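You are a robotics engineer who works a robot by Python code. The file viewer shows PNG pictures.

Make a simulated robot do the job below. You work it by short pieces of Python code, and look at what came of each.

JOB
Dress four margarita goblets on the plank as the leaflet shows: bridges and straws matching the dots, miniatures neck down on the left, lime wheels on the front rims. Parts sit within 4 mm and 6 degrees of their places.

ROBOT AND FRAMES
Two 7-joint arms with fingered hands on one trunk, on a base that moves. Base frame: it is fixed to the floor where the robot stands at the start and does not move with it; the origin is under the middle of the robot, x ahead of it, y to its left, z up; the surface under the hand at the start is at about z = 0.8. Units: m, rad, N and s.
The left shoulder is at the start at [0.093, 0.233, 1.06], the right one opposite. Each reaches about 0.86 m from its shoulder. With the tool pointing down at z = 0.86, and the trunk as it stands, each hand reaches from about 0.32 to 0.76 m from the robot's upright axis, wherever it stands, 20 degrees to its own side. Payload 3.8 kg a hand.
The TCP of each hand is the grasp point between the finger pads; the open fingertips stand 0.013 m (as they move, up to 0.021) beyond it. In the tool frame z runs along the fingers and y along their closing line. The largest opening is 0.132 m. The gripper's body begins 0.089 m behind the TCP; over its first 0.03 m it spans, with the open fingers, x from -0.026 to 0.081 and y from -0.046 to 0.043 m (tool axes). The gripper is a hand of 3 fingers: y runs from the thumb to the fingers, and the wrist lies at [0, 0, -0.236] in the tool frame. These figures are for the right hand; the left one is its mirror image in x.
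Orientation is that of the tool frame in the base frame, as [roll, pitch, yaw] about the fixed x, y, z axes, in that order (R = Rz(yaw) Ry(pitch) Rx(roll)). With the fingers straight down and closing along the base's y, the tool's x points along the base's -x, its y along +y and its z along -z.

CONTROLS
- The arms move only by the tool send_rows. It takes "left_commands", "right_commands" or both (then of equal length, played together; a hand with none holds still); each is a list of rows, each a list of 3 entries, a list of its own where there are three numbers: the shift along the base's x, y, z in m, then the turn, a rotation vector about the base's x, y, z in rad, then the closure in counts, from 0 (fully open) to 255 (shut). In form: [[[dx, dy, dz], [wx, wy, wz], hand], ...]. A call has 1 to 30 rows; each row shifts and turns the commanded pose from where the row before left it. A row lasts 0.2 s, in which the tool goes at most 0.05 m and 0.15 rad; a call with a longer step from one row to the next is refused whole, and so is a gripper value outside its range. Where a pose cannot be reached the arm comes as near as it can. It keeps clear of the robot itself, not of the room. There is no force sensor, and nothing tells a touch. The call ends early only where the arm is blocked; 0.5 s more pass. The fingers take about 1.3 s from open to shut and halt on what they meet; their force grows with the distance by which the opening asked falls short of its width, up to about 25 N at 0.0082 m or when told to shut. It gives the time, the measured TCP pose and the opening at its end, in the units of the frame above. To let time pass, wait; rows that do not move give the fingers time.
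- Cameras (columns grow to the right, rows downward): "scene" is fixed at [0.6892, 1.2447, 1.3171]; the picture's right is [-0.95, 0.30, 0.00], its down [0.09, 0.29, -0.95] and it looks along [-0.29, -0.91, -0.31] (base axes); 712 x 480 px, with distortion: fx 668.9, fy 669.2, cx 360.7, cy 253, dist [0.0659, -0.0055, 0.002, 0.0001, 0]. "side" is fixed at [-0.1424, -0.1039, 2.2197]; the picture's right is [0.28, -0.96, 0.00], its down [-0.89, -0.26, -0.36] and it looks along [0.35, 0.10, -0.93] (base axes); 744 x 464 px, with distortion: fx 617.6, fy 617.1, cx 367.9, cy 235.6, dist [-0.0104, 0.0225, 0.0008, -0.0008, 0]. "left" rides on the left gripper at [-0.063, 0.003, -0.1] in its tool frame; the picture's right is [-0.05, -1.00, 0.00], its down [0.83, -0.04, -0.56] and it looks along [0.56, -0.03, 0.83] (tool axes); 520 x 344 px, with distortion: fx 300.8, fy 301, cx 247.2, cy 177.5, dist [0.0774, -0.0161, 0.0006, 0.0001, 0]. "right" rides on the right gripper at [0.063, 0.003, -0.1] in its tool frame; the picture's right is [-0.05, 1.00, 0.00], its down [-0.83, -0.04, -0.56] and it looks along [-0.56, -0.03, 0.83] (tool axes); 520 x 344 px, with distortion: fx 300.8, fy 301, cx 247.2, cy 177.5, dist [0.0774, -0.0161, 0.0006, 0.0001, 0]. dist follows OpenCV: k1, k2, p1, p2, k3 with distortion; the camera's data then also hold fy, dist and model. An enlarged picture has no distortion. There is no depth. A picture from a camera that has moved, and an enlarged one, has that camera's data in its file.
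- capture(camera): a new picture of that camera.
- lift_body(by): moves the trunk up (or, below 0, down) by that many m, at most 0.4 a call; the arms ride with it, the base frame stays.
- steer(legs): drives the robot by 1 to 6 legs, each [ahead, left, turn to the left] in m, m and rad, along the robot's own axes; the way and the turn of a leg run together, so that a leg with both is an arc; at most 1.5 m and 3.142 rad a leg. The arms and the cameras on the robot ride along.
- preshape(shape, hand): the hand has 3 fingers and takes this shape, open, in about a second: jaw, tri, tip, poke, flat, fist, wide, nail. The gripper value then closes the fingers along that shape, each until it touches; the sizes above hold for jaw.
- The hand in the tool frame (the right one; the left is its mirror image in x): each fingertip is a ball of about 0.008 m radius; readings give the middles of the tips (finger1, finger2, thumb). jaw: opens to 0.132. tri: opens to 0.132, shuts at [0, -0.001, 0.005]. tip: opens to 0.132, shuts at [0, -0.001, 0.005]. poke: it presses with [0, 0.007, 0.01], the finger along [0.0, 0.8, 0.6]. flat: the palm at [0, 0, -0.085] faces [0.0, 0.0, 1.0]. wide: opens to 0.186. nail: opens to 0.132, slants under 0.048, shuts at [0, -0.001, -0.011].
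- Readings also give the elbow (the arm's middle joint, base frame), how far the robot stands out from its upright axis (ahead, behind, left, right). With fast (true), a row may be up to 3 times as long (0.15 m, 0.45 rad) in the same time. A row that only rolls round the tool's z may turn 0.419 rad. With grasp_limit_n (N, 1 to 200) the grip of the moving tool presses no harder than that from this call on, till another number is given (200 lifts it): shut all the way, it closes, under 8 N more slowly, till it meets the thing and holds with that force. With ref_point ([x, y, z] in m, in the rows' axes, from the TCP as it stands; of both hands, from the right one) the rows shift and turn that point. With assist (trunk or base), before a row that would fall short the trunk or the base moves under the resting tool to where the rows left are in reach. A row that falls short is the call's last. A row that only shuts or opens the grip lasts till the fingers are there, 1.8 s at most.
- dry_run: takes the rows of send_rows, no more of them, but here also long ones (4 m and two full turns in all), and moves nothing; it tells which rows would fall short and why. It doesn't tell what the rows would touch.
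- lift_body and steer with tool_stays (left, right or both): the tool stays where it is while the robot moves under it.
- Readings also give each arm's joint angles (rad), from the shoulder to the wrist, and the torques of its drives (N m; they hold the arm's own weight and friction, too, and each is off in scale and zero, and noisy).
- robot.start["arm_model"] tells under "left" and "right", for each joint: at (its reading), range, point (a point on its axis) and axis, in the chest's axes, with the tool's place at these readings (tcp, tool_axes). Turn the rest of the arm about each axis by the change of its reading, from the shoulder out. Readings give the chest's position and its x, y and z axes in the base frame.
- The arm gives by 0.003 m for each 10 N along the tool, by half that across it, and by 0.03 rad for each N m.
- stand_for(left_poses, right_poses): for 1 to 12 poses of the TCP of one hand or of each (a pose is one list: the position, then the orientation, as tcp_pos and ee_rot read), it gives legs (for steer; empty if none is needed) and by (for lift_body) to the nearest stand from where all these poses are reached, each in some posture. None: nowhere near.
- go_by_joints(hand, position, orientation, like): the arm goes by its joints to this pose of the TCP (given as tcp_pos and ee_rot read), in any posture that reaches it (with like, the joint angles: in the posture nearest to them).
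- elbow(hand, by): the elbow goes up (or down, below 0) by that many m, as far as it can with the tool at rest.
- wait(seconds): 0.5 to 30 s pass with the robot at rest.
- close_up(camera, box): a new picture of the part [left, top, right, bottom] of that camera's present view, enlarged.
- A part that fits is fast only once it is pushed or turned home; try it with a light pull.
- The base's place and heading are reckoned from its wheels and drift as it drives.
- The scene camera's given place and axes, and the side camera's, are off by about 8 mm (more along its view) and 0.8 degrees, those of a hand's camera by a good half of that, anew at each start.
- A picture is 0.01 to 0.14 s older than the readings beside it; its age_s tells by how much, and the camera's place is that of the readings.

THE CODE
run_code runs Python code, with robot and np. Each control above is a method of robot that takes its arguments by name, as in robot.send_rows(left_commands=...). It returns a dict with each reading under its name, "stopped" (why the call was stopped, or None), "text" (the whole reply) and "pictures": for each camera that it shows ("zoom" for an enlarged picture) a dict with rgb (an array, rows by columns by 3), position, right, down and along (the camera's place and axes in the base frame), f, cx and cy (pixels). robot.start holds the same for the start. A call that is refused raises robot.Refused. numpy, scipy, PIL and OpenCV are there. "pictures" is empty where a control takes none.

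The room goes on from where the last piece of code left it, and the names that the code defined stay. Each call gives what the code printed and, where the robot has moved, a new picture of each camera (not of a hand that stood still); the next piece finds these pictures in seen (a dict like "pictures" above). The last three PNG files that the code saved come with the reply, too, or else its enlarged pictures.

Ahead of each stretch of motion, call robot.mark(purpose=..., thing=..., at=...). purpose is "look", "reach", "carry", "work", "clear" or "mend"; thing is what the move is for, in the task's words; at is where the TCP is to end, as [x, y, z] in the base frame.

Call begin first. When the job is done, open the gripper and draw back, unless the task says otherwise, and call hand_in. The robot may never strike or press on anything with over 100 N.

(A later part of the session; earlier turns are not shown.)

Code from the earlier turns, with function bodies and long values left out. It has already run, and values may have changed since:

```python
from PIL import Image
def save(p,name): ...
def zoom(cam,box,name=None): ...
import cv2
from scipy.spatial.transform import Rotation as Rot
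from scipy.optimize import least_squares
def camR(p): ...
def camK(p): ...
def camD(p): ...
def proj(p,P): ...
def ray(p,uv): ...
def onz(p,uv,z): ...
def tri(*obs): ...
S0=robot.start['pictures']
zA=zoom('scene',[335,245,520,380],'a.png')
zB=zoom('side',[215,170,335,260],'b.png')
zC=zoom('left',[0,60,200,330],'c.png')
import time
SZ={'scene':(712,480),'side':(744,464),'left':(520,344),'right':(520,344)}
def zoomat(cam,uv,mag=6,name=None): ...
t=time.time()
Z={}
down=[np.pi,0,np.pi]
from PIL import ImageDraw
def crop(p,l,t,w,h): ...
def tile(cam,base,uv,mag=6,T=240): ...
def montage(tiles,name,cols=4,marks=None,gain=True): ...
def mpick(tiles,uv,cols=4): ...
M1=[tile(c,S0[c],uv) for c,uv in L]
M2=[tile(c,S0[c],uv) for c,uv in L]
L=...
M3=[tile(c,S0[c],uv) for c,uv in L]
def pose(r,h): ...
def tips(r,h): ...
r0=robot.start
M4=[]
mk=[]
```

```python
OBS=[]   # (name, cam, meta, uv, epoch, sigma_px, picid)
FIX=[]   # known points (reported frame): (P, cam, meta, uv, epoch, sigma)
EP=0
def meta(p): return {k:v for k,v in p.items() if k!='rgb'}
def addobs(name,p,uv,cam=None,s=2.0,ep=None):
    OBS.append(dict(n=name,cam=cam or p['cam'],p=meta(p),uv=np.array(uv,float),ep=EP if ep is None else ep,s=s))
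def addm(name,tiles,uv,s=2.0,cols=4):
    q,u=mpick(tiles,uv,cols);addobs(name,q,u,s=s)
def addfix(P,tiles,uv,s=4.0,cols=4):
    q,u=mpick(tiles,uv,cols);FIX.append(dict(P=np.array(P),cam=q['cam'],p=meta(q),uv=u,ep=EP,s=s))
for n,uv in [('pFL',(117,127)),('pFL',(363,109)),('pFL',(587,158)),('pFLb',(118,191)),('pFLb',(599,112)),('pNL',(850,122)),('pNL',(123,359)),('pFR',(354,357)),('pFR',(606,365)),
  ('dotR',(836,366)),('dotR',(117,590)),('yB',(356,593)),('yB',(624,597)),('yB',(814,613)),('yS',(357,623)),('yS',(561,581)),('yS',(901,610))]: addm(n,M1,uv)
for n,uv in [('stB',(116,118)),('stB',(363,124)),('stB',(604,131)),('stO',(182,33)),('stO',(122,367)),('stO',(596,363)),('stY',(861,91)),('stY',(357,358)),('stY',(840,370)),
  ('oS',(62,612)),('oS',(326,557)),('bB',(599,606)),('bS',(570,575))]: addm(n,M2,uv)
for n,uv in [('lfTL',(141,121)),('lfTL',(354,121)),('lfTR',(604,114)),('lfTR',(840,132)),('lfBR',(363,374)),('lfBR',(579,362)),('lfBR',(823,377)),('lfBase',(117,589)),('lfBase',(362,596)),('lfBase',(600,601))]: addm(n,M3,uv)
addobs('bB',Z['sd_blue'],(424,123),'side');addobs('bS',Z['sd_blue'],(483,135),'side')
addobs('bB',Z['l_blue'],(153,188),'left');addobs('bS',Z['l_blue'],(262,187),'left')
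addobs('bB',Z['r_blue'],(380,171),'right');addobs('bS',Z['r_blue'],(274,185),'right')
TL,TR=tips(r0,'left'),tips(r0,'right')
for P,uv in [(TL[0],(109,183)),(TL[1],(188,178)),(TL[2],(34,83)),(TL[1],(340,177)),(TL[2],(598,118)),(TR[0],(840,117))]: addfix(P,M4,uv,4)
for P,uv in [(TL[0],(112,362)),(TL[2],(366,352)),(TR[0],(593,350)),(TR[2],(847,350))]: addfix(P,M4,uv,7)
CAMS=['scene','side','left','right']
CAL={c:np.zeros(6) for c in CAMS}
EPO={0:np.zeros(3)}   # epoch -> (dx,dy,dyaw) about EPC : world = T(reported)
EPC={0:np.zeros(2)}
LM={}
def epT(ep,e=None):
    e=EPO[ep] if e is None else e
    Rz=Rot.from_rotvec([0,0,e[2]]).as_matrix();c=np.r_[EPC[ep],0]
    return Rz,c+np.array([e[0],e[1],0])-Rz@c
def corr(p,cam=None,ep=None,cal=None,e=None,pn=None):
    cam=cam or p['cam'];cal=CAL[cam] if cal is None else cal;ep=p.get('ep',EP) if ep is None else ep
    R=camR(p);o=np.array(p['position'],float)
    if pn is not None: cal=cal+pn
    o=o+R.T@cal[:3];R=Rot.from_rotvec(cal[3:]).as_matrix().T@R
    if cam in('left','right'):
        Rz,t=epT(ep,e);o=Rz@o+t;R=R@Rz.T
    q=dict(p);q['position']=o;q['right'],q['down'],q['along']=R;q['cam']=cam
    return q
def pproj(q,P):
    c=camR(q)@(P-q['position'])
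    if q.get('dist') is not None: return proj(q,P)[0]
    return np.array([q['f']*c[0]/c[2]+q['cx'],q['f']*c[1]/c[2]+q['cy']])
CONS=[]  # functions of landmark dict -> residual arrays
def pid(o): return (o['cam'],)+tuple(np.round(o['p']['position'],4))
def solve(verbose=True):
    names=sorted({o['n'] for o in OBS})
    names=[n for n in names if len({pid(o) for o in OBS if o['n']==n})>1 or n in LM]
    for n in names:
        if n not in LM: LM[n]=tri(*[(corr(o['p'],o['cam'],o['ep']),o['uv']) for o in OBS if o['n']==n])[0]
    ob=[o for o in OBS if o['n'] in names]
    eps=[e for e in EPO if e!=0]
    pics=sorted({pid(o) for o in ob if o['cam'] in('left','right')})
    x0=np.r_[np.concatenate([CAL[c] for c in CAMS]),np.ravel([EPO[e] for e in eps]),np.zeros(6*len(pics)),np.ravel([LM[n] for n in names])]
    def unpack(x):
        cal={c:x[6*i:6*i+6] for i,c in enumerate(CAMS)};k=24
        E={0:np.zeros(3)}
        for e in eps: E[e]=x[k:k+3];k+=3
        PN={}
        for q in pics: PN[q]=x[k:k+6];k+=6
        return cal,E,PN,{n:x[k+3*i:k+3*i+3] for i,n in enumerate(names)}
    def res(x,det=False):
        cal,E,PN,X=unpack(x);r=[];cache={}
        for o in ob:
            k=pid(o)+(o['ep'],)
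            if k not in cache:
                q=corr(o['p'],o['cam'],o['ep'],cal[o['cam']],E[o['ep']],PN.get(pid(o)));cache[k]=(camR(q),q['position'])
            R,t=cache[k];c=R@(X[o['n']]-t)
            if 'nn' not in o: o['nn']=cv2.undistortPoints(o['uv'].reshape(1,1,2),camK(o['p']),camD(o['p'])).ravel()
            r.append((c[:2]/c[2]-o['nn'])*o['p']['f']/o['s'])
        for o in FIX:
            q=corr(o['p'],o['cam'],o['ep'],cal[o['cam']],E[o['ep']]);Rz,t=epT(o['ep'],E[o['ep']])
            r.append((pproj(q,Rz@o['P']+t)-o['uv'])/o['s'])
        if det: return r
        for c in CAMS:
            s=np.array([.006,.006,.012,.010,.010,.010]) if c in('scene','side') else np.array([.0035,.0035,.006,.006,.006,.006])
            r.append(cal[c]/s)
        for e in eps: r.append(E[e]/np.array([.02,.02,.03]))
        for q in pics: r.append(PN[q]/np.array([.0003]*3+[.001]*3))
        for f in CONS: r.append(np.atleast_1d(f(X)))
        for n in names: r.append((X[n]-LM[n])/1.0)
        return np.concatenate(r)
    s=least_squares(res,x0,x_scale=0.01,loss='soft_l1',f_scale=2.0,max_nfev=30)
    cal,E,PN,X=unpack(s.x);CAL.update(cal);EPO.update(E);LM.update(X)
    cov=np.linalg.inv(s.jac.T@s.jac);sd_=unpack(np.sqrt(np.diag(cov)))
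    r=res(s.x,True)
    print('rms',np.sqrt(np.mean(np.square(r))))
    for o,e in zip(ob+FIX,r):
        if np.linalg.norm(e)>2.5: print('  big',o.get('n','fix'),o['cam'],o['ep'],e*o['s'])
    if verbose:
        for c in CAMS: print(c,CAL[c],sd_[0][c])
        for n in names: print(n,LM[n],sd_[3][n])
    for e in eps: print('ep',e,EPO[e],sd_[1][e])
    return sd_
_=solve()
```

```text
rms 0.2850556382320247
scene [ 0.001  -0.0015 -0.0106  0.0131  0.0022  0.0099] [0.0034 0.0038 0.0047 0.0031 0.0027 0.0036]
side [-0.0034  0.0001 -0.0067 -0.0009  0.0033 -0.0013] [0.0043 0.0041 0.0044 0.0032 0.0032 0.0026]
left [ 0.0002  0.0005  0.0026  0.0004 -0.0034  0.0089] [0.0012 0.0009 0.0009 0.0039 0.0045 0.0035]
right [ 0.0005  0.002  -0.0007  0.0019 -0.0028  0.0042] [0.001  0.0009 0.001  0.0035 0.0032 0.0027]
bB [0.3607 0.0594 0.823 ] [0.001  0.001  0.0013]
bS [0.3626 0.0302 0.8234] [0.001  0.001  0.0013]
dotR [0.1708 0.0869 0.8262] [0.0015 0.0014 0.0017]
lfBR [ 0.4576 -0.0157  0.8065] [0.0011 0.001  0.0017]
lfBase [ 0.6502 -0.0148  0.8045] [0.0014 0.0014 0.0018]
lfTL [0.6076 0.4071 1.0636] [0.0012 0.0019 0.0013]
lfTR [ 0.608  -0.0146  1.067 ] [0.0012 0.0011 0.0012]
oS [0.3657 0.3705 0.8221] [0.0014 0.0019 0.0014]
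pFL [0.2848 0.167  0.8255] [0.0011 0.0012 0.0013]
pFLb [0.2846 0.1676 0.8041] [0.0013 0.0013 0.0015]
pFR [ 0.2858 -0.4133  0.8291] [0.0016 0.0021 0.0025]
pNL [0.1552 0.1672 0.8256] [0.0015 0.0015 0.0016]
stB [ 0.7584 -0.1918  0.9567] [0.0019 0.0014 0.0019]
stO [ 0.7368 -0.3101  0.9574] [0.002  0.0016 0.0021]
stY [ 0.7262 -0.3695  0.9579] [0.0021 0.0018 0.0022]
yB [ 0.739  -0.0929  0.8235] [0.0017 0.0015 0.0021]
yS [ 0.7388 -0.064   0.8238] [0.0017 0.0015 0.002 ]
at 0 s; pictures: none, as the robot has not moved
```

```python
def samez(*ns,s=0.0002):
    CONS.append(lambda X,ns=ns,s=s:np.array([(X[n][2]-X[ns[0]][2])/s for n in ns[1:]]))
samez('pFL','pFR','pNL');samez('bB','bS','yB','yS','oS');samez('stB','stO','stY',s=0.0005);samez('lfTL','lfTR')
_=solve()
def cz(cam,P,rad,base=None,name=None,maxmag=6):
    "zoom on a world point with half-size rad; returns raw pic (tagged)"
    base=base or cur(cam)
    q=corr(base,cam,EP);uv=proj(q,P)[0];d=(np.array(P)-q['position'])@q['along']
    px=rad*base['f']/d;mag=min(maxmag,SZ[cam][1]/(2*px))
    p=zoomat(cam,uv,max(mag,1.01),name);p['cam']=cam;p['ep']=EP
    return p
CUR=dict(S0)
def cur(cam): return CUR[cam]
def circ(c,r,n=72,a0=0,a1=360):
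    a=np.radians(np.linspace(a0,a1,n));return np.c_[c[0]+r*np.cos(a),c[1]+r*np.sin(a),np.full(n,c[2])]
def overlay(p,curves=(),pts=(),name='a.png',scale=1,raw=False):
    q=p if raw else corr(p)
    im=Image.fromarray(p['rgb'].astype(np.uint8))
    if scale!=1: im=im.resize((int(im.width*scale),int(im.height*scale)),Image.BICUBIC)
    d=ImageDraw.Draw(im)
    for C in curves:
        for u,v in (proj(q,C)+.5)*scale-.5: d.ellipse([u-.8,v-.8,u+.8,v+.8],fill=(255,0,255))
    for P in pts:
        u,v=(proj(q,P)[0]+.5)*scale-.5;d.line([u-5,v,u+5,v],fill=(255,0,0));d.line([u,v-5,u,v+5],fill=(255,0,0))
    if name: im.save(name)
    return im
def stack(ims,name,cols=2):
    ims=[Image.fromarray(i['rgb'].astype(np.uint8)) if isinstance(i,dict) else i for i in ims]
    w=max(i.width for i in ims);h=max(i.height for i in ims);rows=(len(ims)+cols-1)//cols
    o=Image.new('RGB',(w*min(cols,len(ims)),h*rows))
    for k,i in enumerate(ims): o.paste(i,((k%cols)*w,(k//cols)*h))
    o.save(name)
G={1:np.array([0.215,0.342,0.955]),2:np.array([0.343,0.25,0.955]),3:np.array([0.35,-0.322,0.955]),4:np.array([0.505,-0.355,0.955])}
ZG={}
for g,cams in {1:['scene','left'],2:['scene','side'],3:['scene','right'],4:['scene','right','side']}.items():
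    for c in cams: ZG[g,c]=cz(c,G[g]-[0,0,0.0],0.07)
stack([overlay(ZG[k],[circ(G[k[0]],0.055)],name=None) for k in [(1,'scene'),(1,'left'),(2,'scene'),(2,'side')]],'a.png')
stack([overlay(ZG[k],[circ(G[k[0]],0.055)],name=None) for k in [(3,'scene'),(3,'right'),(4,'scene'),(4,'right')]],'b.png')
```

```text
rms 0.37097453966836874
scene [ 0.0016 -0.0086 -0.0111  0.0073  0.0016  0.0096] [0.0034 0.002  0.0047 0.0015 0.0027 0.0017]
side [-0.0018  0.001  -0.0075 -0.0002  0.0018  0.0004] [0.004  0.0034 0.0043 0.0025 0.003  0.0025]
left [ 0.0001  0.0004  0.0028  0.0012 -0.0044  0.0068] [0.0012 0.0009 0.0009 0.0032 0.0042 0.003 ]
right [ 0.0002  0.0019 -0.0001  0.0029 -0.0014  0.0066] [0.001  0.0009 0.001  0.0024 0.0031 0.0025]
bB [0.361  0.0601 0.8228] [0.0007 0.001  0.0012]
bS [0.3629 0.0309 0.8228] [0.0007 0.001  0.0012]
dotR [0.1709 0.0873 0.8256] [0.0012 0.0014 0.0015]
lfBR [ 0.4579 -0.015   0.8058] [0.0009 0.001  0.0015]
lfBase [ 0.6506 -0.0144  0.8038] [0.0014 0.0013 0.0014]
lfTL [0.6074 0.4069 1.0659] [0.0012 0.0019 0.0009]
lfTR [ 0.6083 -0.0148  1.066 ] [0.0012 0.0011 0.0009]
oS [0.3656 0.3707 0.8228] [0.0011 0.0018 0.0012]
pFL [0.2849 0.1676 0.8255] [0.0008 0.0011 0.0013]
pFLb [0.2848 0.1682 0.804 ] [0.0009 0.0012 0.0015]
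pFR [ 0.2861 -0.4135  0.8255] [0.0015 0.0021 0.0014]
pNL [0.1554 0.1677 0.8255] [0.0013 0.0014 0.0014]
stB [ 0.7588 -0.1921  0.9556] [0.0018 0.0014 0.001 ]
stO [ 0.7374 -0.3105  0.9556] [0.002  0.0015 0.001 ]
stY [ 0.727  -0.3701  0.9557] [0.0021 0.0017 0.001 ]
yB [ 0.7395 -0.0927  0.8227] [0.0017 0.0015 0.0012]
yS [ 0.7394 -0.0638  0.8228] [0.0017 0.0014 0.0012]
at 0 s; pictures: a.png, b.png
```

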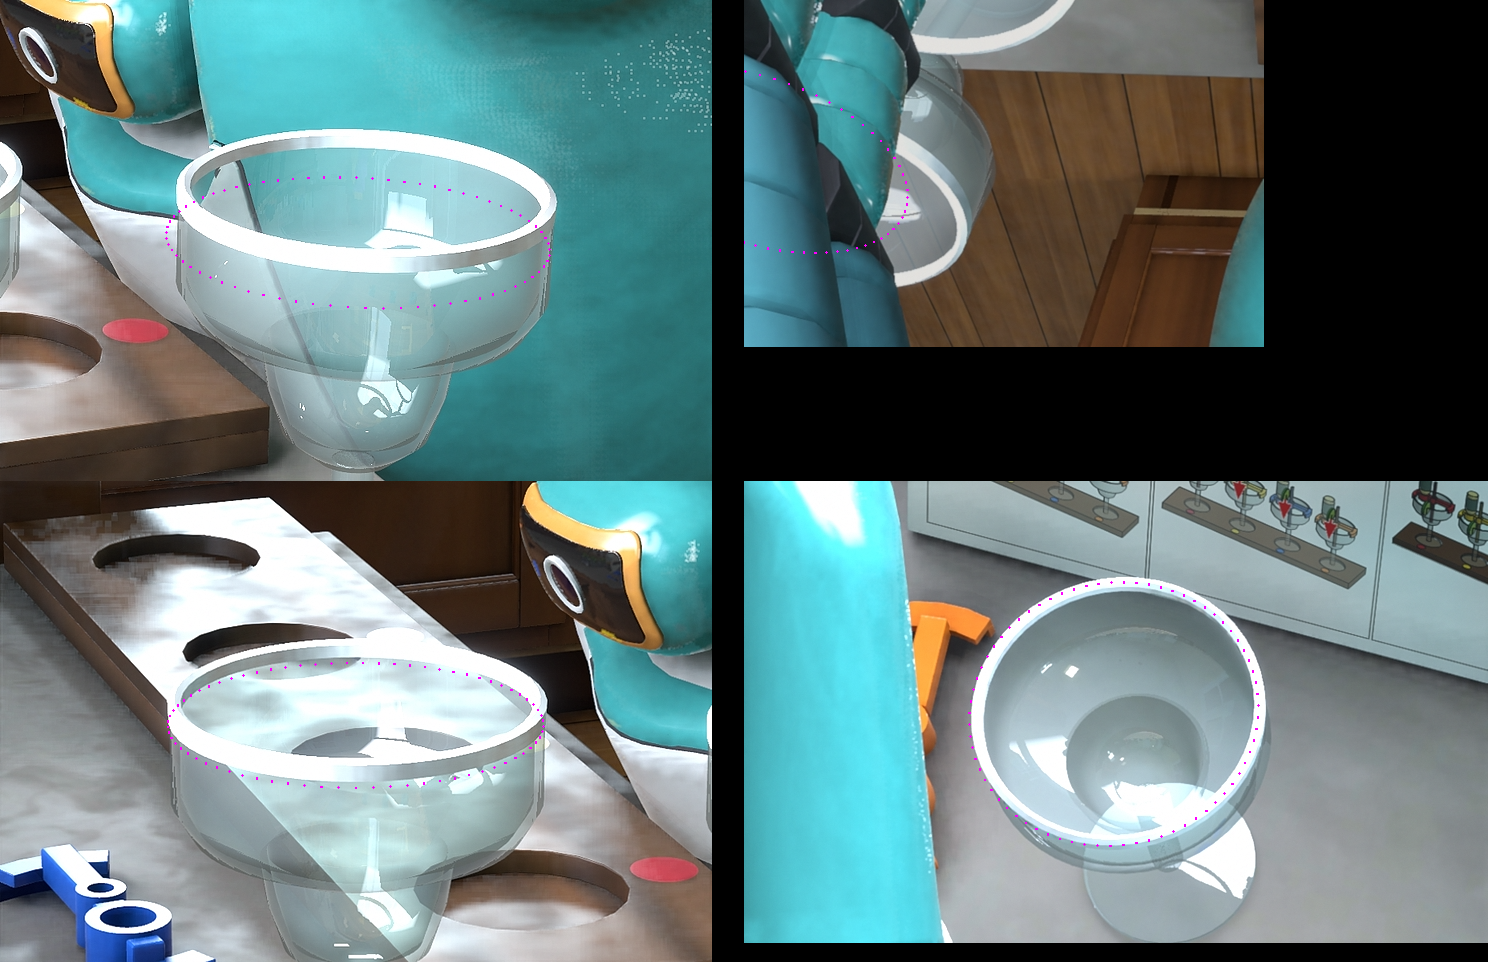

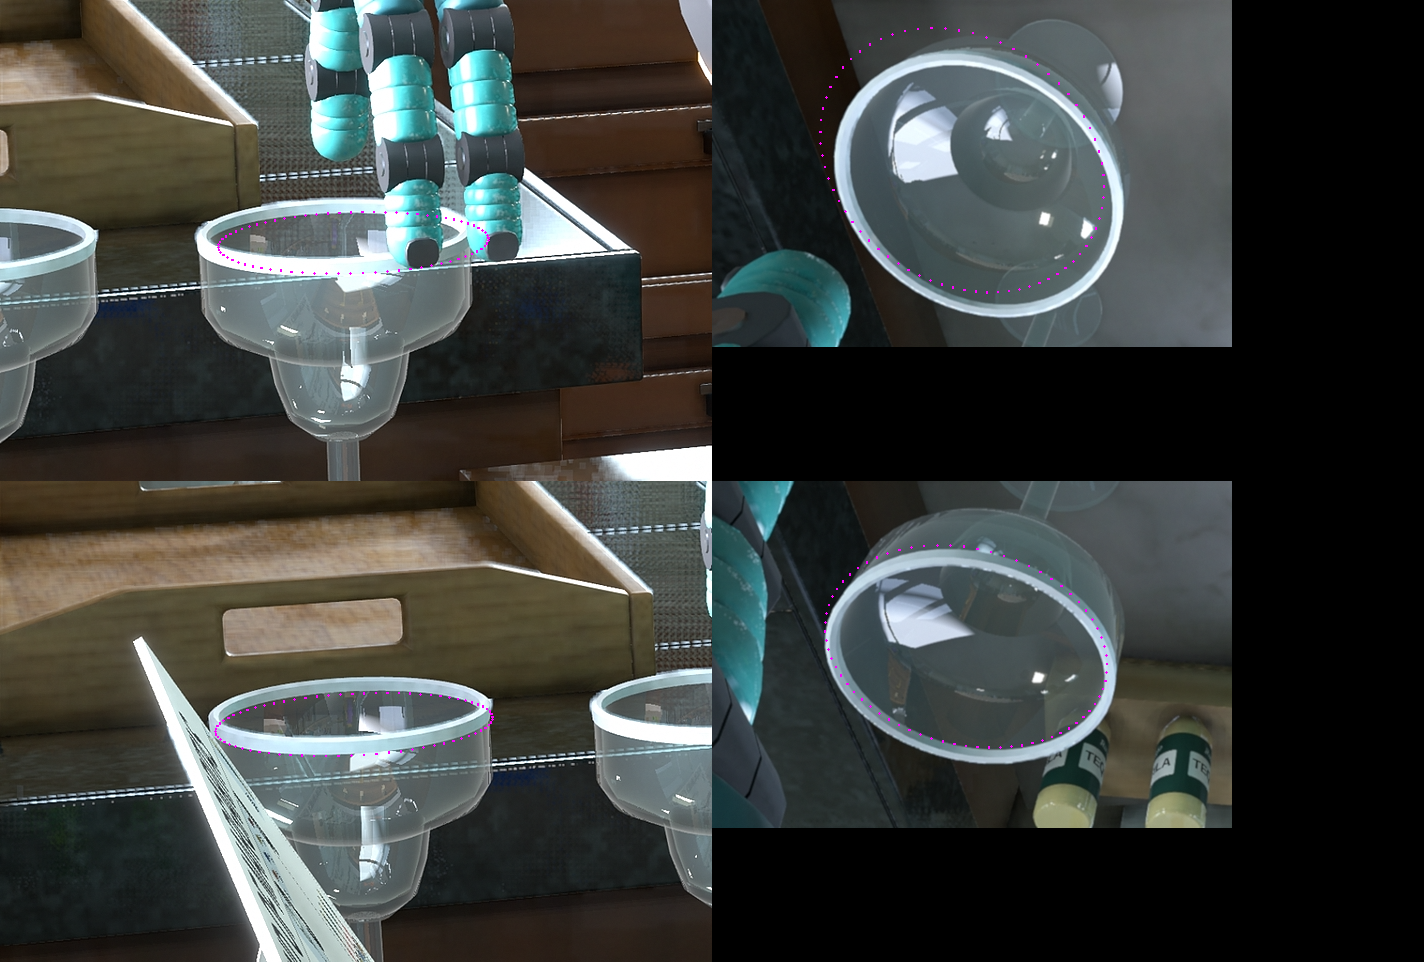

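```python
from scipy.ndimage import map_coordinates,gaussian_filter,gaussian_filter1d
def fitcirc(sets,c0,r0,fixz=False,fixr=False):
    "sets: list of (corrected pic, uv array[, dr, dz])"
    def res(x):
        z=c0[2] if fixz else x[2];r=r0 if fixr else x[3];out=[]
        for s in sets:
            q,uv=s[:2];dr=s[2] if len(s)>2 else 0;dz=s[3] if len(s)>3 else 0
            C=proj(q,circ([x[0],x[1],z+dz],r+dr,361));uv=np.atleast_2d(np.array(uv,float))
            i=np.argmin(((uv[:,None]-C[None,:-1])**2).sum(2),1);t=C[i+1]-C[i-1-(i==0)];t/=np.linalg.norm(t,axis=1)[:,None]
            d=(np.array([x[0],x[1],z])-q['position'])@q['along']
            out.append(((uv-C[i])[:,0]*t[:,1]-(uv-C[i])[:,1]*t[:,0])*d/q['f']*1000*min(1,np.sqrt(20/len(uv))))
        return np.r_[np.concatenate(out),(x[2]-c0[2])*1e-1,(x[3]-r0)*1e-1]
    s=least_squares(res,np.r_[c0,r0],x_scale=0.001,loss='soft_l1',f_scale=0.3,diff_step=1e-5)
    return np.array([s.x[0],s.x[1],c0[2] if fixz else s.x[2]]),(r0 if fixr else s.x[3]),float(np.sqrt(np.mean(s.fun**2)))
def edges(q,c,r,a0=0,a1=360,n=60,w=6,pol=0,chan=None,thr=2):
    g=q['rgb'].astype(float);g=g.mean(2) if chan is None else g@np.array(chan,float)
    g=gaussian_filter(g,0.8);C=proj(q,circ(c,r,n,a0,a1));C2=proj(q,circ(c,r,n,a0+.5,a1+.5));C3=proj(q,circ(c,r+.001,n,a0,a1))
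    t=C2-C;N=np.c_[t[:,1],-t[:,0]];N/=np.linalg.norm(N,axis=1)[:,None];N*=np.sign(((C3-C)*N).sum(1))[:,None]
    s=np.arange(-w,w+.01,.25);out=[]
    for p_,n_ in zip(C,N):
        P=p_+s[:,None]*n_
        if P.min()<2 or P[:,0].max()>g.shape[1]-3 or P[:,1].max()>g.shape[0]-3: continue
        v=np.gradient(map_coordinates(g,[P[:,1],P[:,0]],order=1))*4;v=gaussian_filter1d(v,2);v=np.abs(v) if pol==0 else v*pol
        i=np.argmax(v)
        if v[i]>thr and 0<i<len(s)-1: out.append(P[i])
    return np.array(out)
off=lambda pts,o:np.array(pts,float)-o
c,r,e=fitcirc([(corr(ZG[2,'scene']),off([(169,706),(365,638),(547,700),(360,768)],(0,481))),(corr(ZG[2,'side']),off([(1130,577),(971,715),(1266,708),(1115,846)],(744,481)))],G[2],0.055);print(c,r,e);G[2]=c;RR=r
G[1]=np.r_[G[1][:2],c[2]];G[3][2]=G[4][2]=c[2]
print(fitcirc([(corr(ZG[1,'scene']),[(176,190),(365,129),(557,203),(375,258)])],G[1],RR,True,True))
G[1]=fitcirc([(corr(ZG[1,'scene']),[(176,190),(365,129),(557,203),(375,258)])],G[1],RR,True,True)[0]
x=fitcirc([(corr(ZG[3,'scene']),[(195,234),(335,198),(320,262)]),(corr(ZG[3,'right']),off([(835,165),(1015,317),(1124,205),(945,54)],(712,0)))],G[3],RR);print(x);G[3]=x[0]
x=fitcirc([(corr(ZG[4,'scene']),off([(209,720),(360,677),(492,705),(350,741)],(0,481))),(corr(ZG[4,'right']),off([(825,645),(1000,763),(1115,672),(940,558)],(712,481)))],G[4],RR);print(x);G[4]=x[0]
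REC={i:np.array([0.228,0.087-0.14*i,0.8255]) for i in range(4)}
ZR={}
for i,cams in {0:['left','side','scene'],1:['left','side'],2:['side','scene'],3:['side','scene']}.items():
    for c in cams: ZR[i,c]=cz(c,REC[i],0.055)
stack([overlay(ZR[k],[circ(REC[k[0]],0.037)],name=None) for k in [(0,'left'),(1,'left'),(2,'side'),(3,'side')]],'a.png')
stack([overlay(ZG[k],[circ(G[k[0]],RR)],name=None) for k in [(1,'left'),(2,'side'),(3,'right'),(4,'side')]],'b.png')
```

```text
[0.3418 0.247  0.9615] 0.05584343252877716 0.54830368009202
(array([0.202 , 0.3209, 0.9615]), np.float64(0.05584343252877716), 0.35752661849932255)
(array([ 0.3586, -0.3151,  0.9623]), np.float64(0.05603410110062893), 0.43934150941656275)
(array([ 0.5064, -0.3517,  0.9619]), np.float64(0.055965862434117795), 0.2451147838174076)
at 0 s; pictures: a.png, b.png
```

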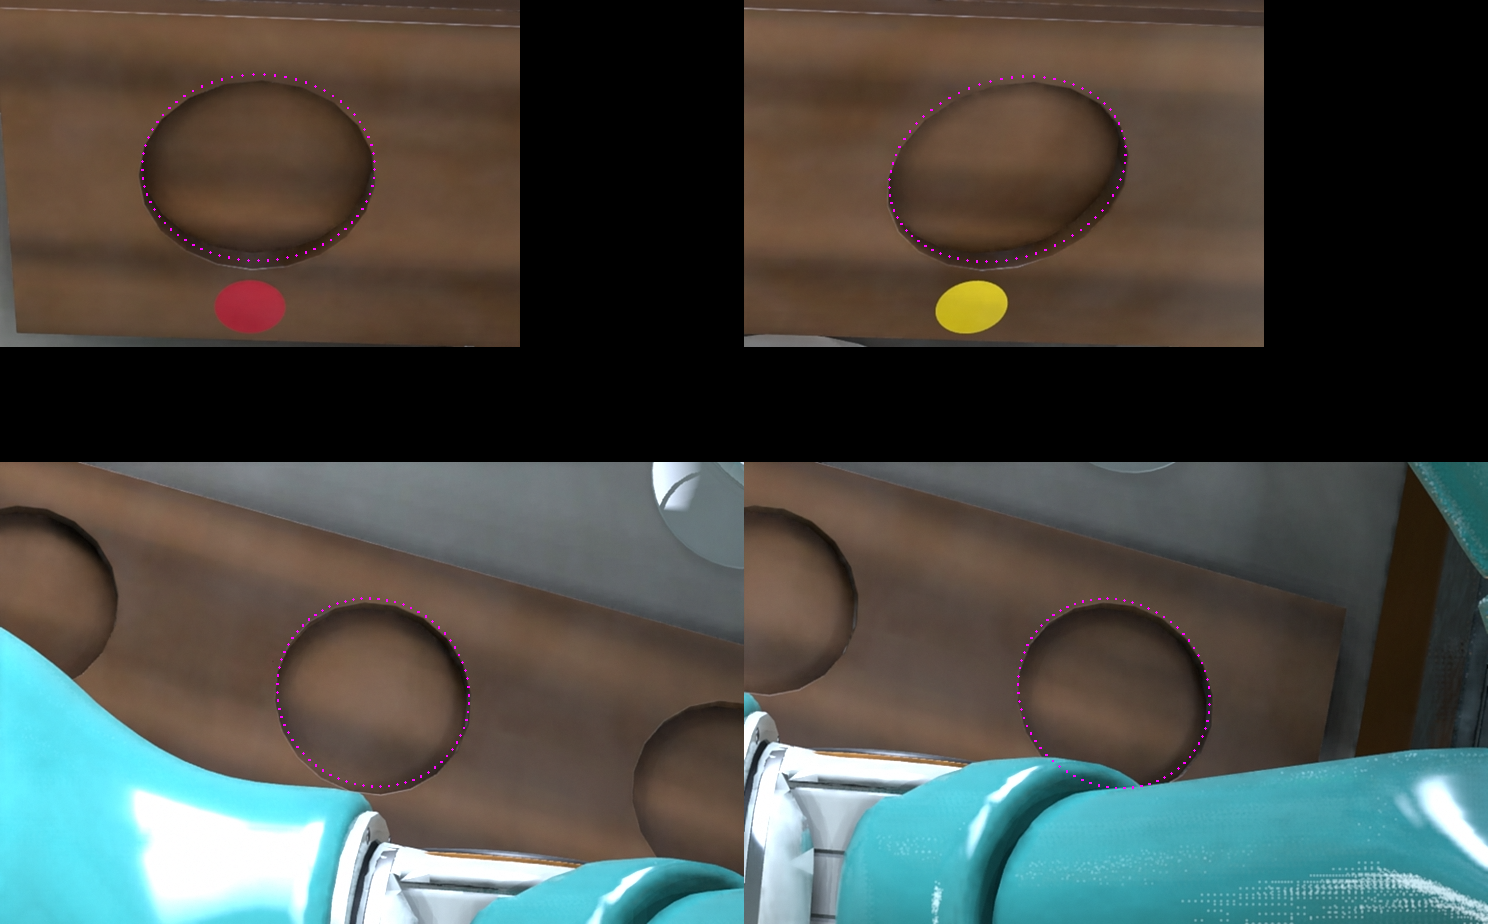

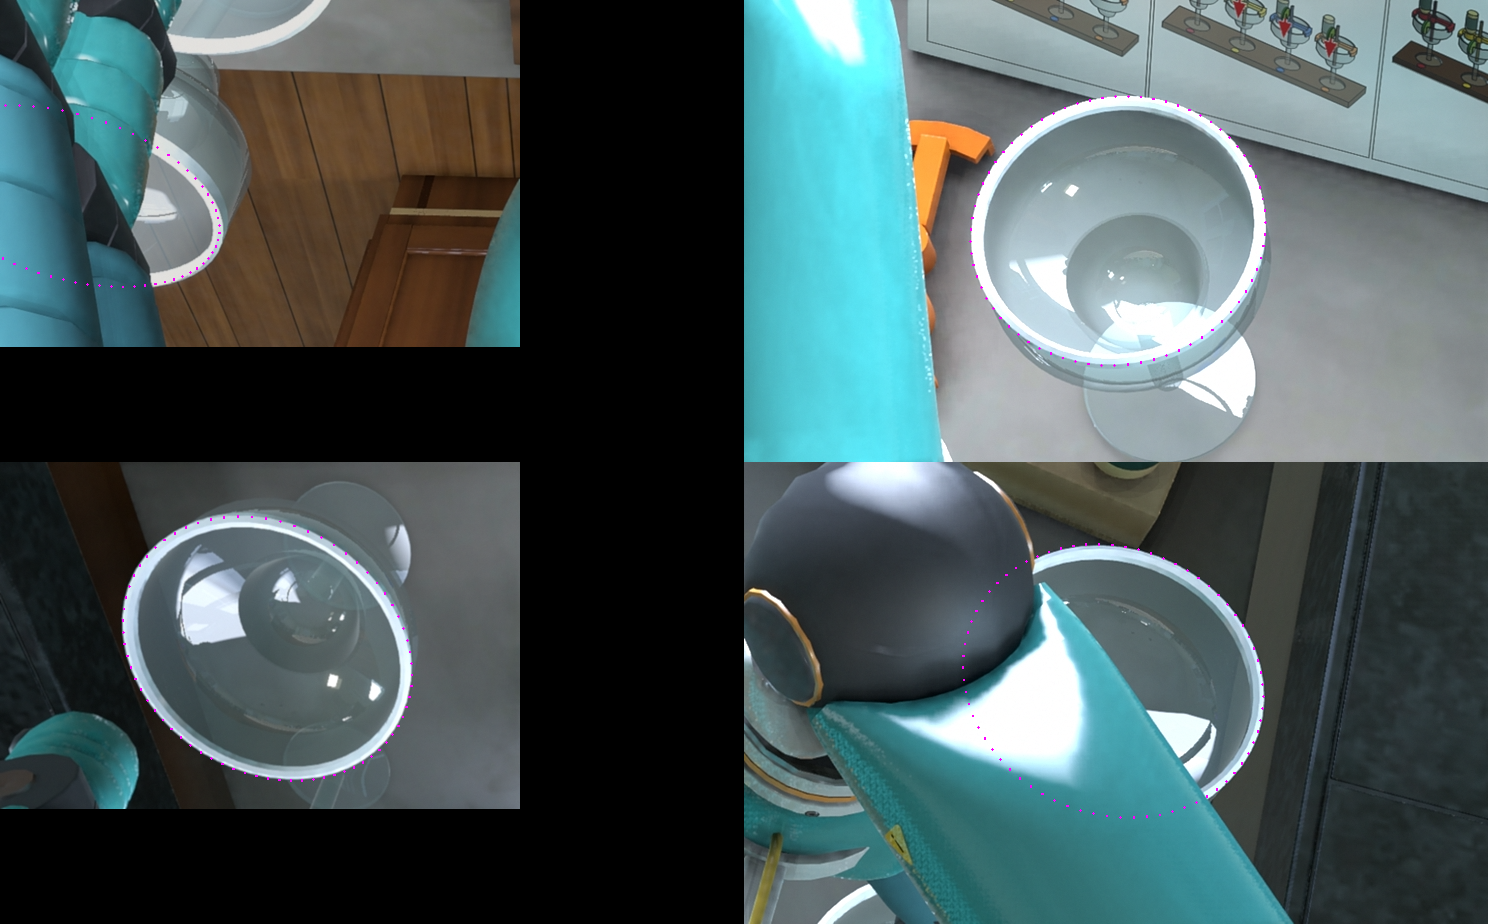

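```python
for i in range(4): REC[i][0]=0.2255
for k,p in ZR.items():
    if k[1]=='scene': continue
    q=corr(p);ee=edges(q,REC[k[0]],0.0373,w=4,thr=1)
    print(k,len(ee),fitcirc([(q,ee)],REC[k[0]],0.0373,True))
qA=corr(zA,'scene');qB=corr(zB,'side');qC=corr(zC,'left')
print('foot2',fitcirc([(qB,[(355,320),(425,380),(504,312),(440,241)]),(qC,[(146,52),(221,68),(175,25),(192,95)])],[.342,.247,.806],0.0355))
print('foot1',fitcirc([(qA,[(422,417),(575,418),(497,454),(497,381)])],[.202,.321,.806],0.0355,True))
csc,csd,ccl,ccr=[corr(S0[c],c) for c in CAMS]
print('eye',tri((csc,[411,250]),(ccl,[305,267])))
print('table edge',onz(ccl,[(140,233),(250,236),(430,240)],0.804), onz(csd,[(175,292)],0.804))
ZRed=cz('scene',[0.76,0.28,0.815],0.05,name='a.png')
pB=zoom('scene',[380,110,620,400],'b.png')
zoom('left',[160,200,460,344],'c.png')
```

```text
(0, 'left') 60 (array([0.2253, 0.0875, 0.8255]), np.float64(0.03744557252430776), 0.08774266906159386)
(0, 'side') 41 (array([0.226 , 0.0878, 0.8255]), np.float64(0.03730744294723937), 0.1953774449988246)
(1, 'left') 59 (array([ 0.2256, -0.0535,  0.8255]), np.float64(0.037498965360644565), 0.09866498866726013)
(1, 'side') 43 (array([ 0.2259, -0.0527,  0.8255]), np.float64(0.03737541783513592), 0.1936599387197929)
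(2, 'side') 58 (array([ 0.2259, -0.1932,  0.8255]), np.float64(0.037372734380736704), 0.15538015900475963)
(3, 'side') 51 (array([ 0.2261, -0.3336,  0.8255]), np.float64(0.03730783182085781), 0.22753434059677338)
foot2 (array([0.3425, 0.2466, 0.8044]), np.float64(0.03592058567252152), 0.21277045583166407)
foot1 (array([0.2045, 0.3263, 0.806 ]), np.float64(0.03643974969830935), 0.5474399552193668)
eye (array([0.181 , 0.012 , 0.9114]), [0.0011, 0.0011])
table edge [[ 0.1251  0.2618  0.804 ]
 [ 0.1248  0.079   0.804 ]
 [ 0.1317 -0.2206  0.804 ]] [0.1191 0.4501 0.804 ]
at 0 s; pictures: a.png, b.png, c.png
```

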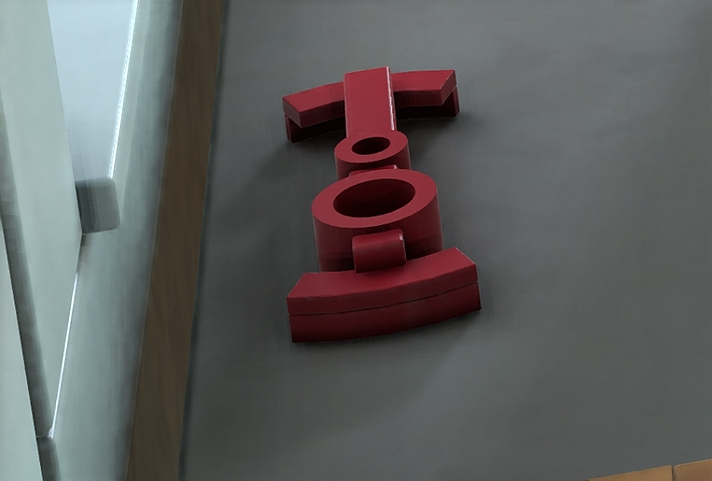

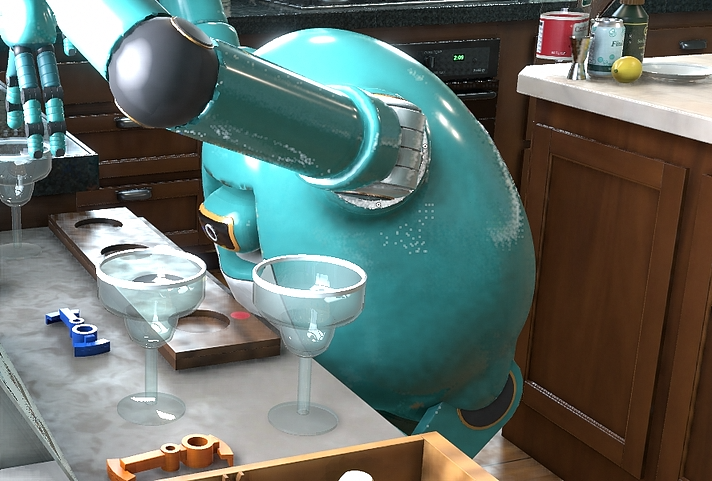

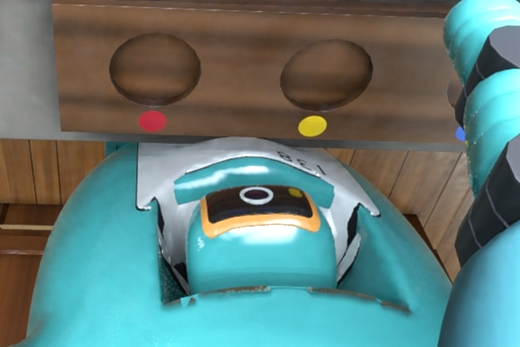

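```python
ZT=0.804
qr=corr(ZRed)
LM['rB']=onz(qr,(374,198),0.8228);LM['rS']=onz(qr,(371,146),0.8228);print(LM['rB'],LM['rS'],np.linalg.norm(LM['rB']-LM['rS']),onz(qr,(366,69),0.8218))
AM=robot.start['arm_model']
def fk(h,q,chest):
    "chest=(pos,R). returns tcp pos,R, joint points, joint axes in base frame"
    m=AM[h];R=np.eye(3);t=np.zeros(3);pts=[];axs=[]
    for i in range(7):
        a=np.array(m['axis'][i]);a=a/np.linalg.norm(a);p=np.array(m['point'][i])
        pts.append(R@p+t);axs.append(R@a)
        th=q[i]-m['at'][i];K=np.array([[0,-a[2],a[1]],[a[2],0,-a[0]],[-a[1],a[0],0]])
        Ri=np.eye(3)+np.sin(th)*K+(1-np.cos(th))*K@K
        t=R@(p-Ri@p)+t;R=R@Ri
    cp,cR=chest
    return cR@(R@np.array(m['tcp'])+t)+cp,cR@R@np.array(m['tool_axes']).T,np.array(pts)@cR.T+cp,np.array(axs)@cR.T
def chest_of(r): return np.array(r['chest position']),np.array(r['chest axes']).T
C0=chest_of(r0)
for h in('left','right'):
    p,R,pts,ax=fk(h,r0[h+'_joint angles'],C0);print(p,Rot.from_matrix(R).as_euler('xyz'));print(pts)
def rv(R0,R1): return Rot.from_matrix(R1@R0.T).as_rotvec()
def dry(h,p1,R1,r=None):
    p,R=pose(r or LAST,h)
    return robot.dry_run(**{h+'_commands':[[list(map(float,np.array(p1)-p)),list(map(float,rv(R,R1))),0]]})
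LAST=r0
RD=Rot.from_euler('xyz',[np.pi,0,np.pi]).as_matrix()
def Rz(a): return Rot.from_euler('z',a,degrees=True).as_matrix()
def Ry(a): return Rot.from_euler('y',a,degrees=True).as_matrix()
def Rx(a): return Rot.from_euler('x',a,degrees=True).as_matrix()
for x,z in [(0.93,1.2),(0.96,1.2),(0.99,1.2),(0.96,1.06),(0.99,1.06),(0.99,0.9),(0.9,1.4),(0.85,1.5)]:
    print(x,z,dry('left',[x,0.233,z],Ry(-90)@RD)['text'])
```

```text
[0.7542 0.2732 0.8228] [0.7552 0.2442 0.8228] 0.029029477443913522 [0.757  0.1962 0.8218]
[0.4283 0.0983 1.0757] [ 3.1412  0.0008 -3.1396]
[[0.0641 0.1731 1.0397]
 [0.0932 0.2321 1.0604]
 [0.1737 0.2768 1.09  ]
 [0.3698 0.3569 1.1736]
 [0.4059 0.28   1.2259]
 [0.4282 0.0983 1.3121]
 [0.4282 0.0983 1.257 ]]
[ 0.3062 -0.2123  1.1304] [-3.1416  0.0002  3.1402]
[[ 0.0641 -0.1747  1.0397]
 [ 0.0775 -0.2424  1.0373]
 [ 0.0765 -0.2996  1.1152]
 [ 0.0956 -0.4168  1.3094]
 [ 0.1679 -0.3585  1.3458]
 [ 0.3061 -0.2122  1.3667]
 [ 0.3061 -0.2122  1.3117]]
0.93 1.2 every row is in reach
left fingertips at the last pose, as now bent (base frame): [[0.935, 0.307, 1.211], [0.935, 0.307, 1.187], [0.934, 0.158, 1.199]]
0.96 1.2 left hand would fall short: row 1 (row 1: the arm is stretched; short by 0.029 m and 0.087 rad; no clear posture reaches the last pose from here; it does with the base 0.1 m ahead and 0.0 to the left; with assist the robot looks for a place from which the rows are in reach)
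left fingertips at the last pose, as now bent (base frame): [[0.965, 0.307, 1.211], [0.965, 0.307, 1.187], [0.964, 0.158, 1.199]]
0.99 1.2 left hand would fall short: row 1 (row 1: the arm is stretched; short by 0.069 m and 0.192 rad; no clear posture reaches the last pose from here; it does with the base 0.1 m ahead and 0.0 to the left; with assist the robot looks for a place from which the rows are in reach)
left fingertips at the last pose, as now bent (base frame): [[0.995, 0.307, 1.211], [0.995, 0.307, 1.187], [0.994, 0.158, 1.199]]
0.96 1.06 left hand would fall short: row 1 (row 1: the arm is stretched; short by 0.008 m and 0.017 rad; the last pose is in reach with the trunk moved by -0.05 m; with assist the robot looks for a place from which the rows are in reach)
left fingertips at the last pose, as now bent (base frame): [[0.965, 0.307, 1.071], [0.965, 0.307, 1.047], [0.964, 0.158, 1.059]]
0.99 1.06 left hand would fall short: row 1 (row 1: the arm is stretched; short by 0.041 m and 0.122 rad; no clear posture reaches the last pose from here; it does with the base 0.1 m ahead and 0.0 to the left; with assist the robot looks for a place from which the rows are in reach)
left fingertips at the last pose, as now bent (base frame): [[0.995, 0.307, 1.071], [0.995, 0.307, 1.047], [0.994, 0.158, 1.059]]
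0.99 0.9 left hand would fall short: row 1 (row 1: joint 5 at its end (1 is at the shoulder); short by 0.089 m and 0.244 rad; the last pose is in reach with the trunk moved by -0.2 m; with assist the robot looks for a place from which the rows are in reach)
left fingertips at the last pose, as now bent (base frame): [[0.995, 0.307, 0.911], [0.995, 0.307, 0.887], [0.994, 0.158, 0.899]]
0.9 1.4 left hand would fall short: row 1 (row 1: the arm is stretched; short by 0.068 m and 0.192 rad; no clear posture reaches the last pose from here; it does with the base 0.1 m ahead and 0.0 to the left; with assist the robot looks for a place from which the rows are in reach)
left fingertips at the last pose, as now bent (base frame): [[0.905, 0.307, 1.411], [0.905, 0.307, 1.387], [0.904, 0.158, 1.399]]
0.85 1.5 left hand would fall short: row 1 (row 1: the arm is stretched; short by 0.108 m and 0.279 rad; no clear posture reaches the last pose from here; it does with the base 0.2 m ahead and 0.0 to the left; with assist the robot looks for a place from which the rows are in reach)
left fingertips at the last pose, as now bent (base frame): [[0.855, 0.307, 1.511], [0.855, 0.307, 1.487], [0.854, 0.158, 1.499]]
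at 0 s; pictures: scene, side
```

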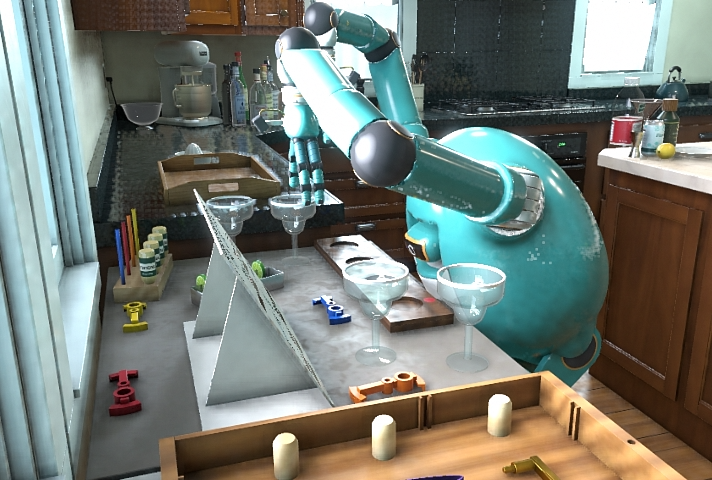

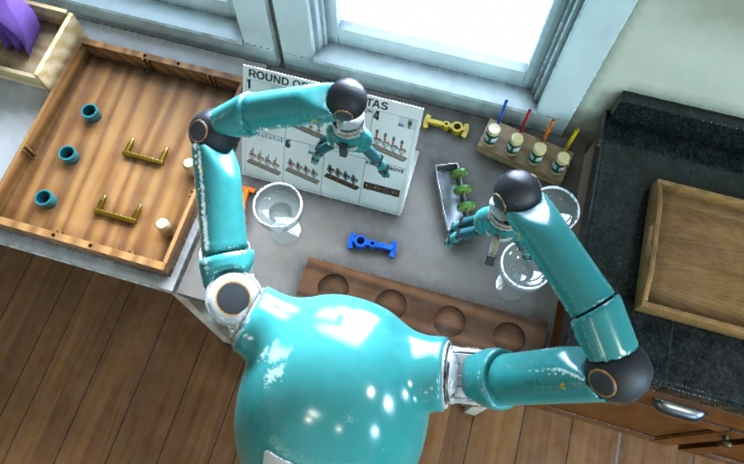

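```python
pS=zoom('side',[150,260,500,464],'a.png')
pS2=zoom('scene',[440,280,660,430],'b.png')
pL=zoom('left',[100,200,330,344],'c.png')
for x,z in [(0.5,1.72),(0.55,1.7),(0.6,1.68),(0.65,1.64),(0.7,1.6),(0.75,1.55),(0.8,1.47),(0.85,1.40),(0.4,1.76)]:
    t=dry('left',[x,0.233,z],Ry(-90)@RD)['text'].split('\n')[0];print(x,z,t[40:230])
```

```text
0.5 1.72 : joint 1, 6 at its end (1 is at the shoulder); short by 0.4 m and 0.942 rad; the last pose is in reach with the trunk moved by 0.1 m; with assist the robot looks for a place from which the 
0.55 1.7 : joint 1, 5 at its end (1 is at the shoulder); short by 0.152 m and 0.367 rad; the last pose is in reach with the trunk moved by 0.1 m; with assist the robot looks for a place from which th
0.6 1.68 : joint 1, 5 at its end (1 is at the shoulder); short by 0.131 m and 0.314 rad; the last pose is in reach with the trunk moved by 0.1 m; with assist the robot looks for a place from which th
0.65 1.64 : joint 1, 5 at its end (1 is at the shoulder); short by 0.081 m and 0.192 rad; the last pose is in reach with the trunk moved by 0.05 m; with assist the robot looks for a place from which t
0.7 1.6 : joint 1 at its end (1 is at the shoulder); short by 0.057 m and 0.14 rad; the last pose is in reach with the trunk moved by 0.05 m; with assist the robot looks for a place from which the r
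0.75 1.55 : the arm is stretched; short by 0.038 m and 0.105 rad; the last pose is in reach with the trunk moved by 0.05 m; with assist the robot looks for a place from which the rows are in reach)
0.8 1.47 
0.85 1.4 
0.4 1.76 : joint 1, 6 at its end (1 is at the shoulder); short by 0.485 m and 1.1 rad; the last pose is in reach with the trunk moved by 0.1 m; with assist the robot looks for a place from which the
at 0 s; pictures: scene, side, a.png, b.png, c.png
```

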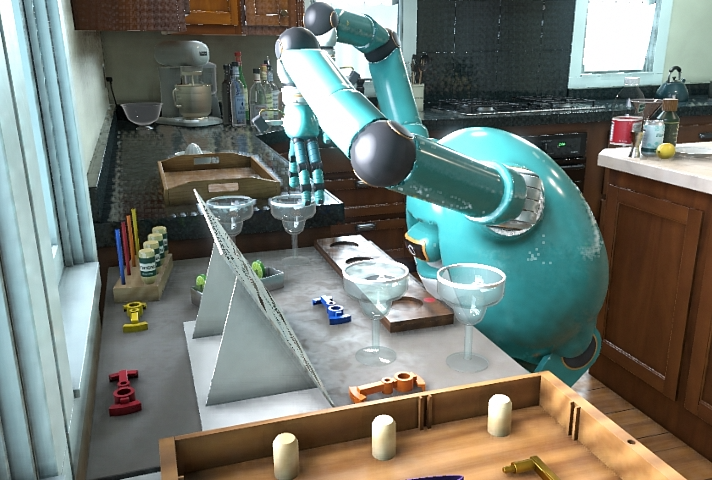

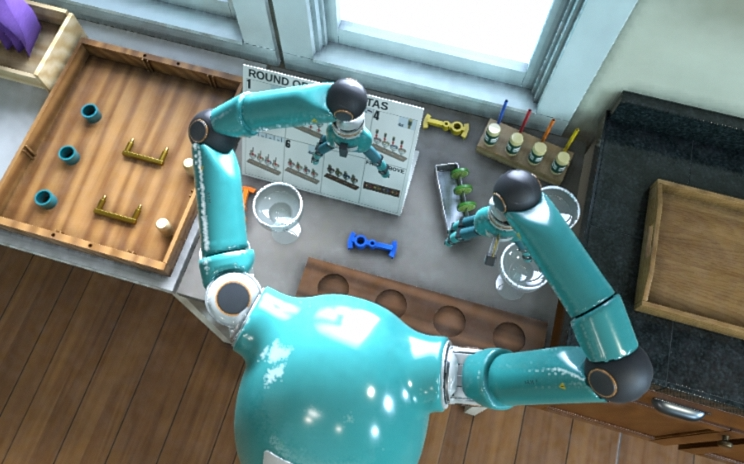

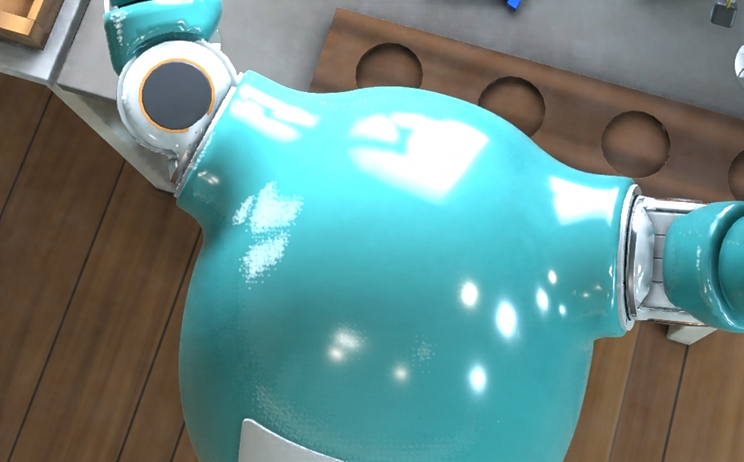

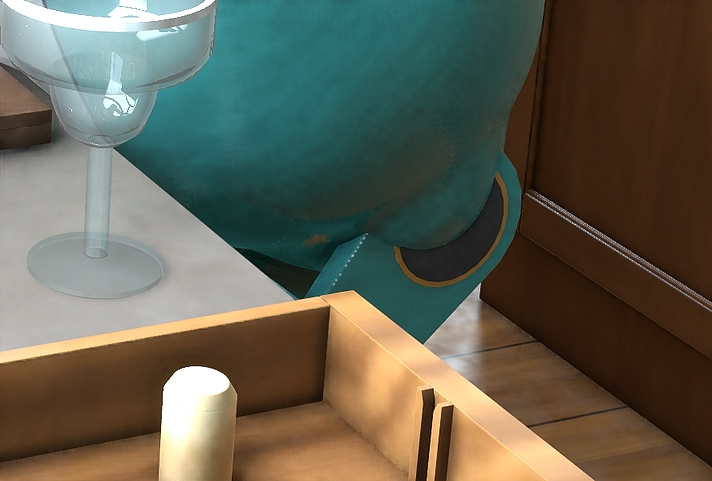

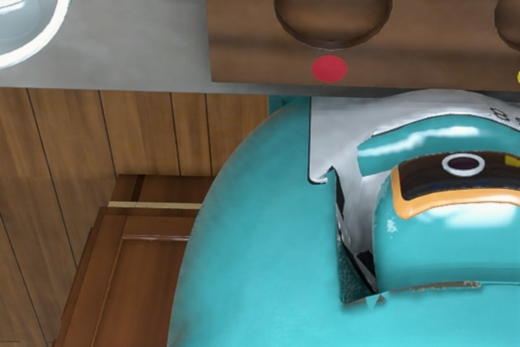

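```python
qS=corr(pS,'side');qBb=corr(pB,'scene')
print('legs',onz(qS,[(688,345),(668,338),(722,332)],0.0),onz(qS,(50,86),0.804))
sil=[(qBb,[(305,29),(370,35),(420,58),(480,115),(520,190),(536,275),(525,325),(400,419),(203,150),(260,47),(212,262),(240,305),(450,398)]),
     (qS,[(180,360),(190,280),(193,450),(400,86),(450,94),(500,118),(590,370),(572,440)]),
     (corr(pL,'left'),[(170,330),(195,220),(240,145),(290,103),(410,89)])]
def eres(x):
    c=np.array([x[0],0,x[1]]);Rm=Ry(x[2]);A=np.diag(1/x[3:6])@Rm.T;out=[]
    for q,uv in sil:
        o=A@(q['position']-c);d=ray(q,uv)@A.T;d/=np.linalg.norm(d,axis=1)[:,None]
        out+=list((np.linalg.norm(np.cross(d,o),axis=1)-1)*0.22)
    return np.array(out)
s=least_squares(eres,[-0.03,0.93,29,0.2,0.22,0.28]);EGG=s.x;print(EGG,np.round(s.fun,3))
def maxx(z,lo,hi):
    best=None
    for _ in range(6):
        m=(lo+hi)/2;t=dry('left',[m,0.233,z],Ry(-110)@RD)['text'].split('\n')[0]
        if 'every row' in t or 'is in reach with' in t or 'another posture' in t: lo=m;best=t[-160:-70]
        else: hi=m
    return lo,best
for z in(1.35,1.5,1.65,1.75): print(z,maxx(z,0.55,1.0))
```

```text
legs [[ 0.1434 -0.4063  0.    ]
 [ 0.1451 -0.3724  0.    ]
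 [ 0.1791 -0.4554  0.    ]] [0.1136 0.4516 0.804 ]
[-0.0477  0.8898 31.2343  0.199   0.2012  0.2848] [ 0.002  0.     0.    -0.001 -0.002  0.002 -0.     0.008 -0.002  0.001  0.006 -0.002 -0.008 -0.001 -0.003  0.004  0.    -0.001 -0.001 -0.003  0.    -0.005
  0.003  0.008  0.007 -0.015]
1.35 (0.9015624999999999, 'er); short by 0.027 m and 0.087 rad; another posture of the arm reaches the last pose; wit')
1.5 (0.8453125, 'ort by 0.022 m and 0.07 rad; the last pose is in reach with the trunk moved by 0.05 m; wit')
1.65 (0.75390625, 'ort by 0.081 m and 0.227 rad; the last pose is in reach with the trunk moved by 0.1 m; wit')
1.75 (0.65546875, 'ort by 0.152 m and 0.401 rad; the last pose is in reach with the trunk moved by 0.1 m; wit')
at 0 s; pictures: scene, side
```

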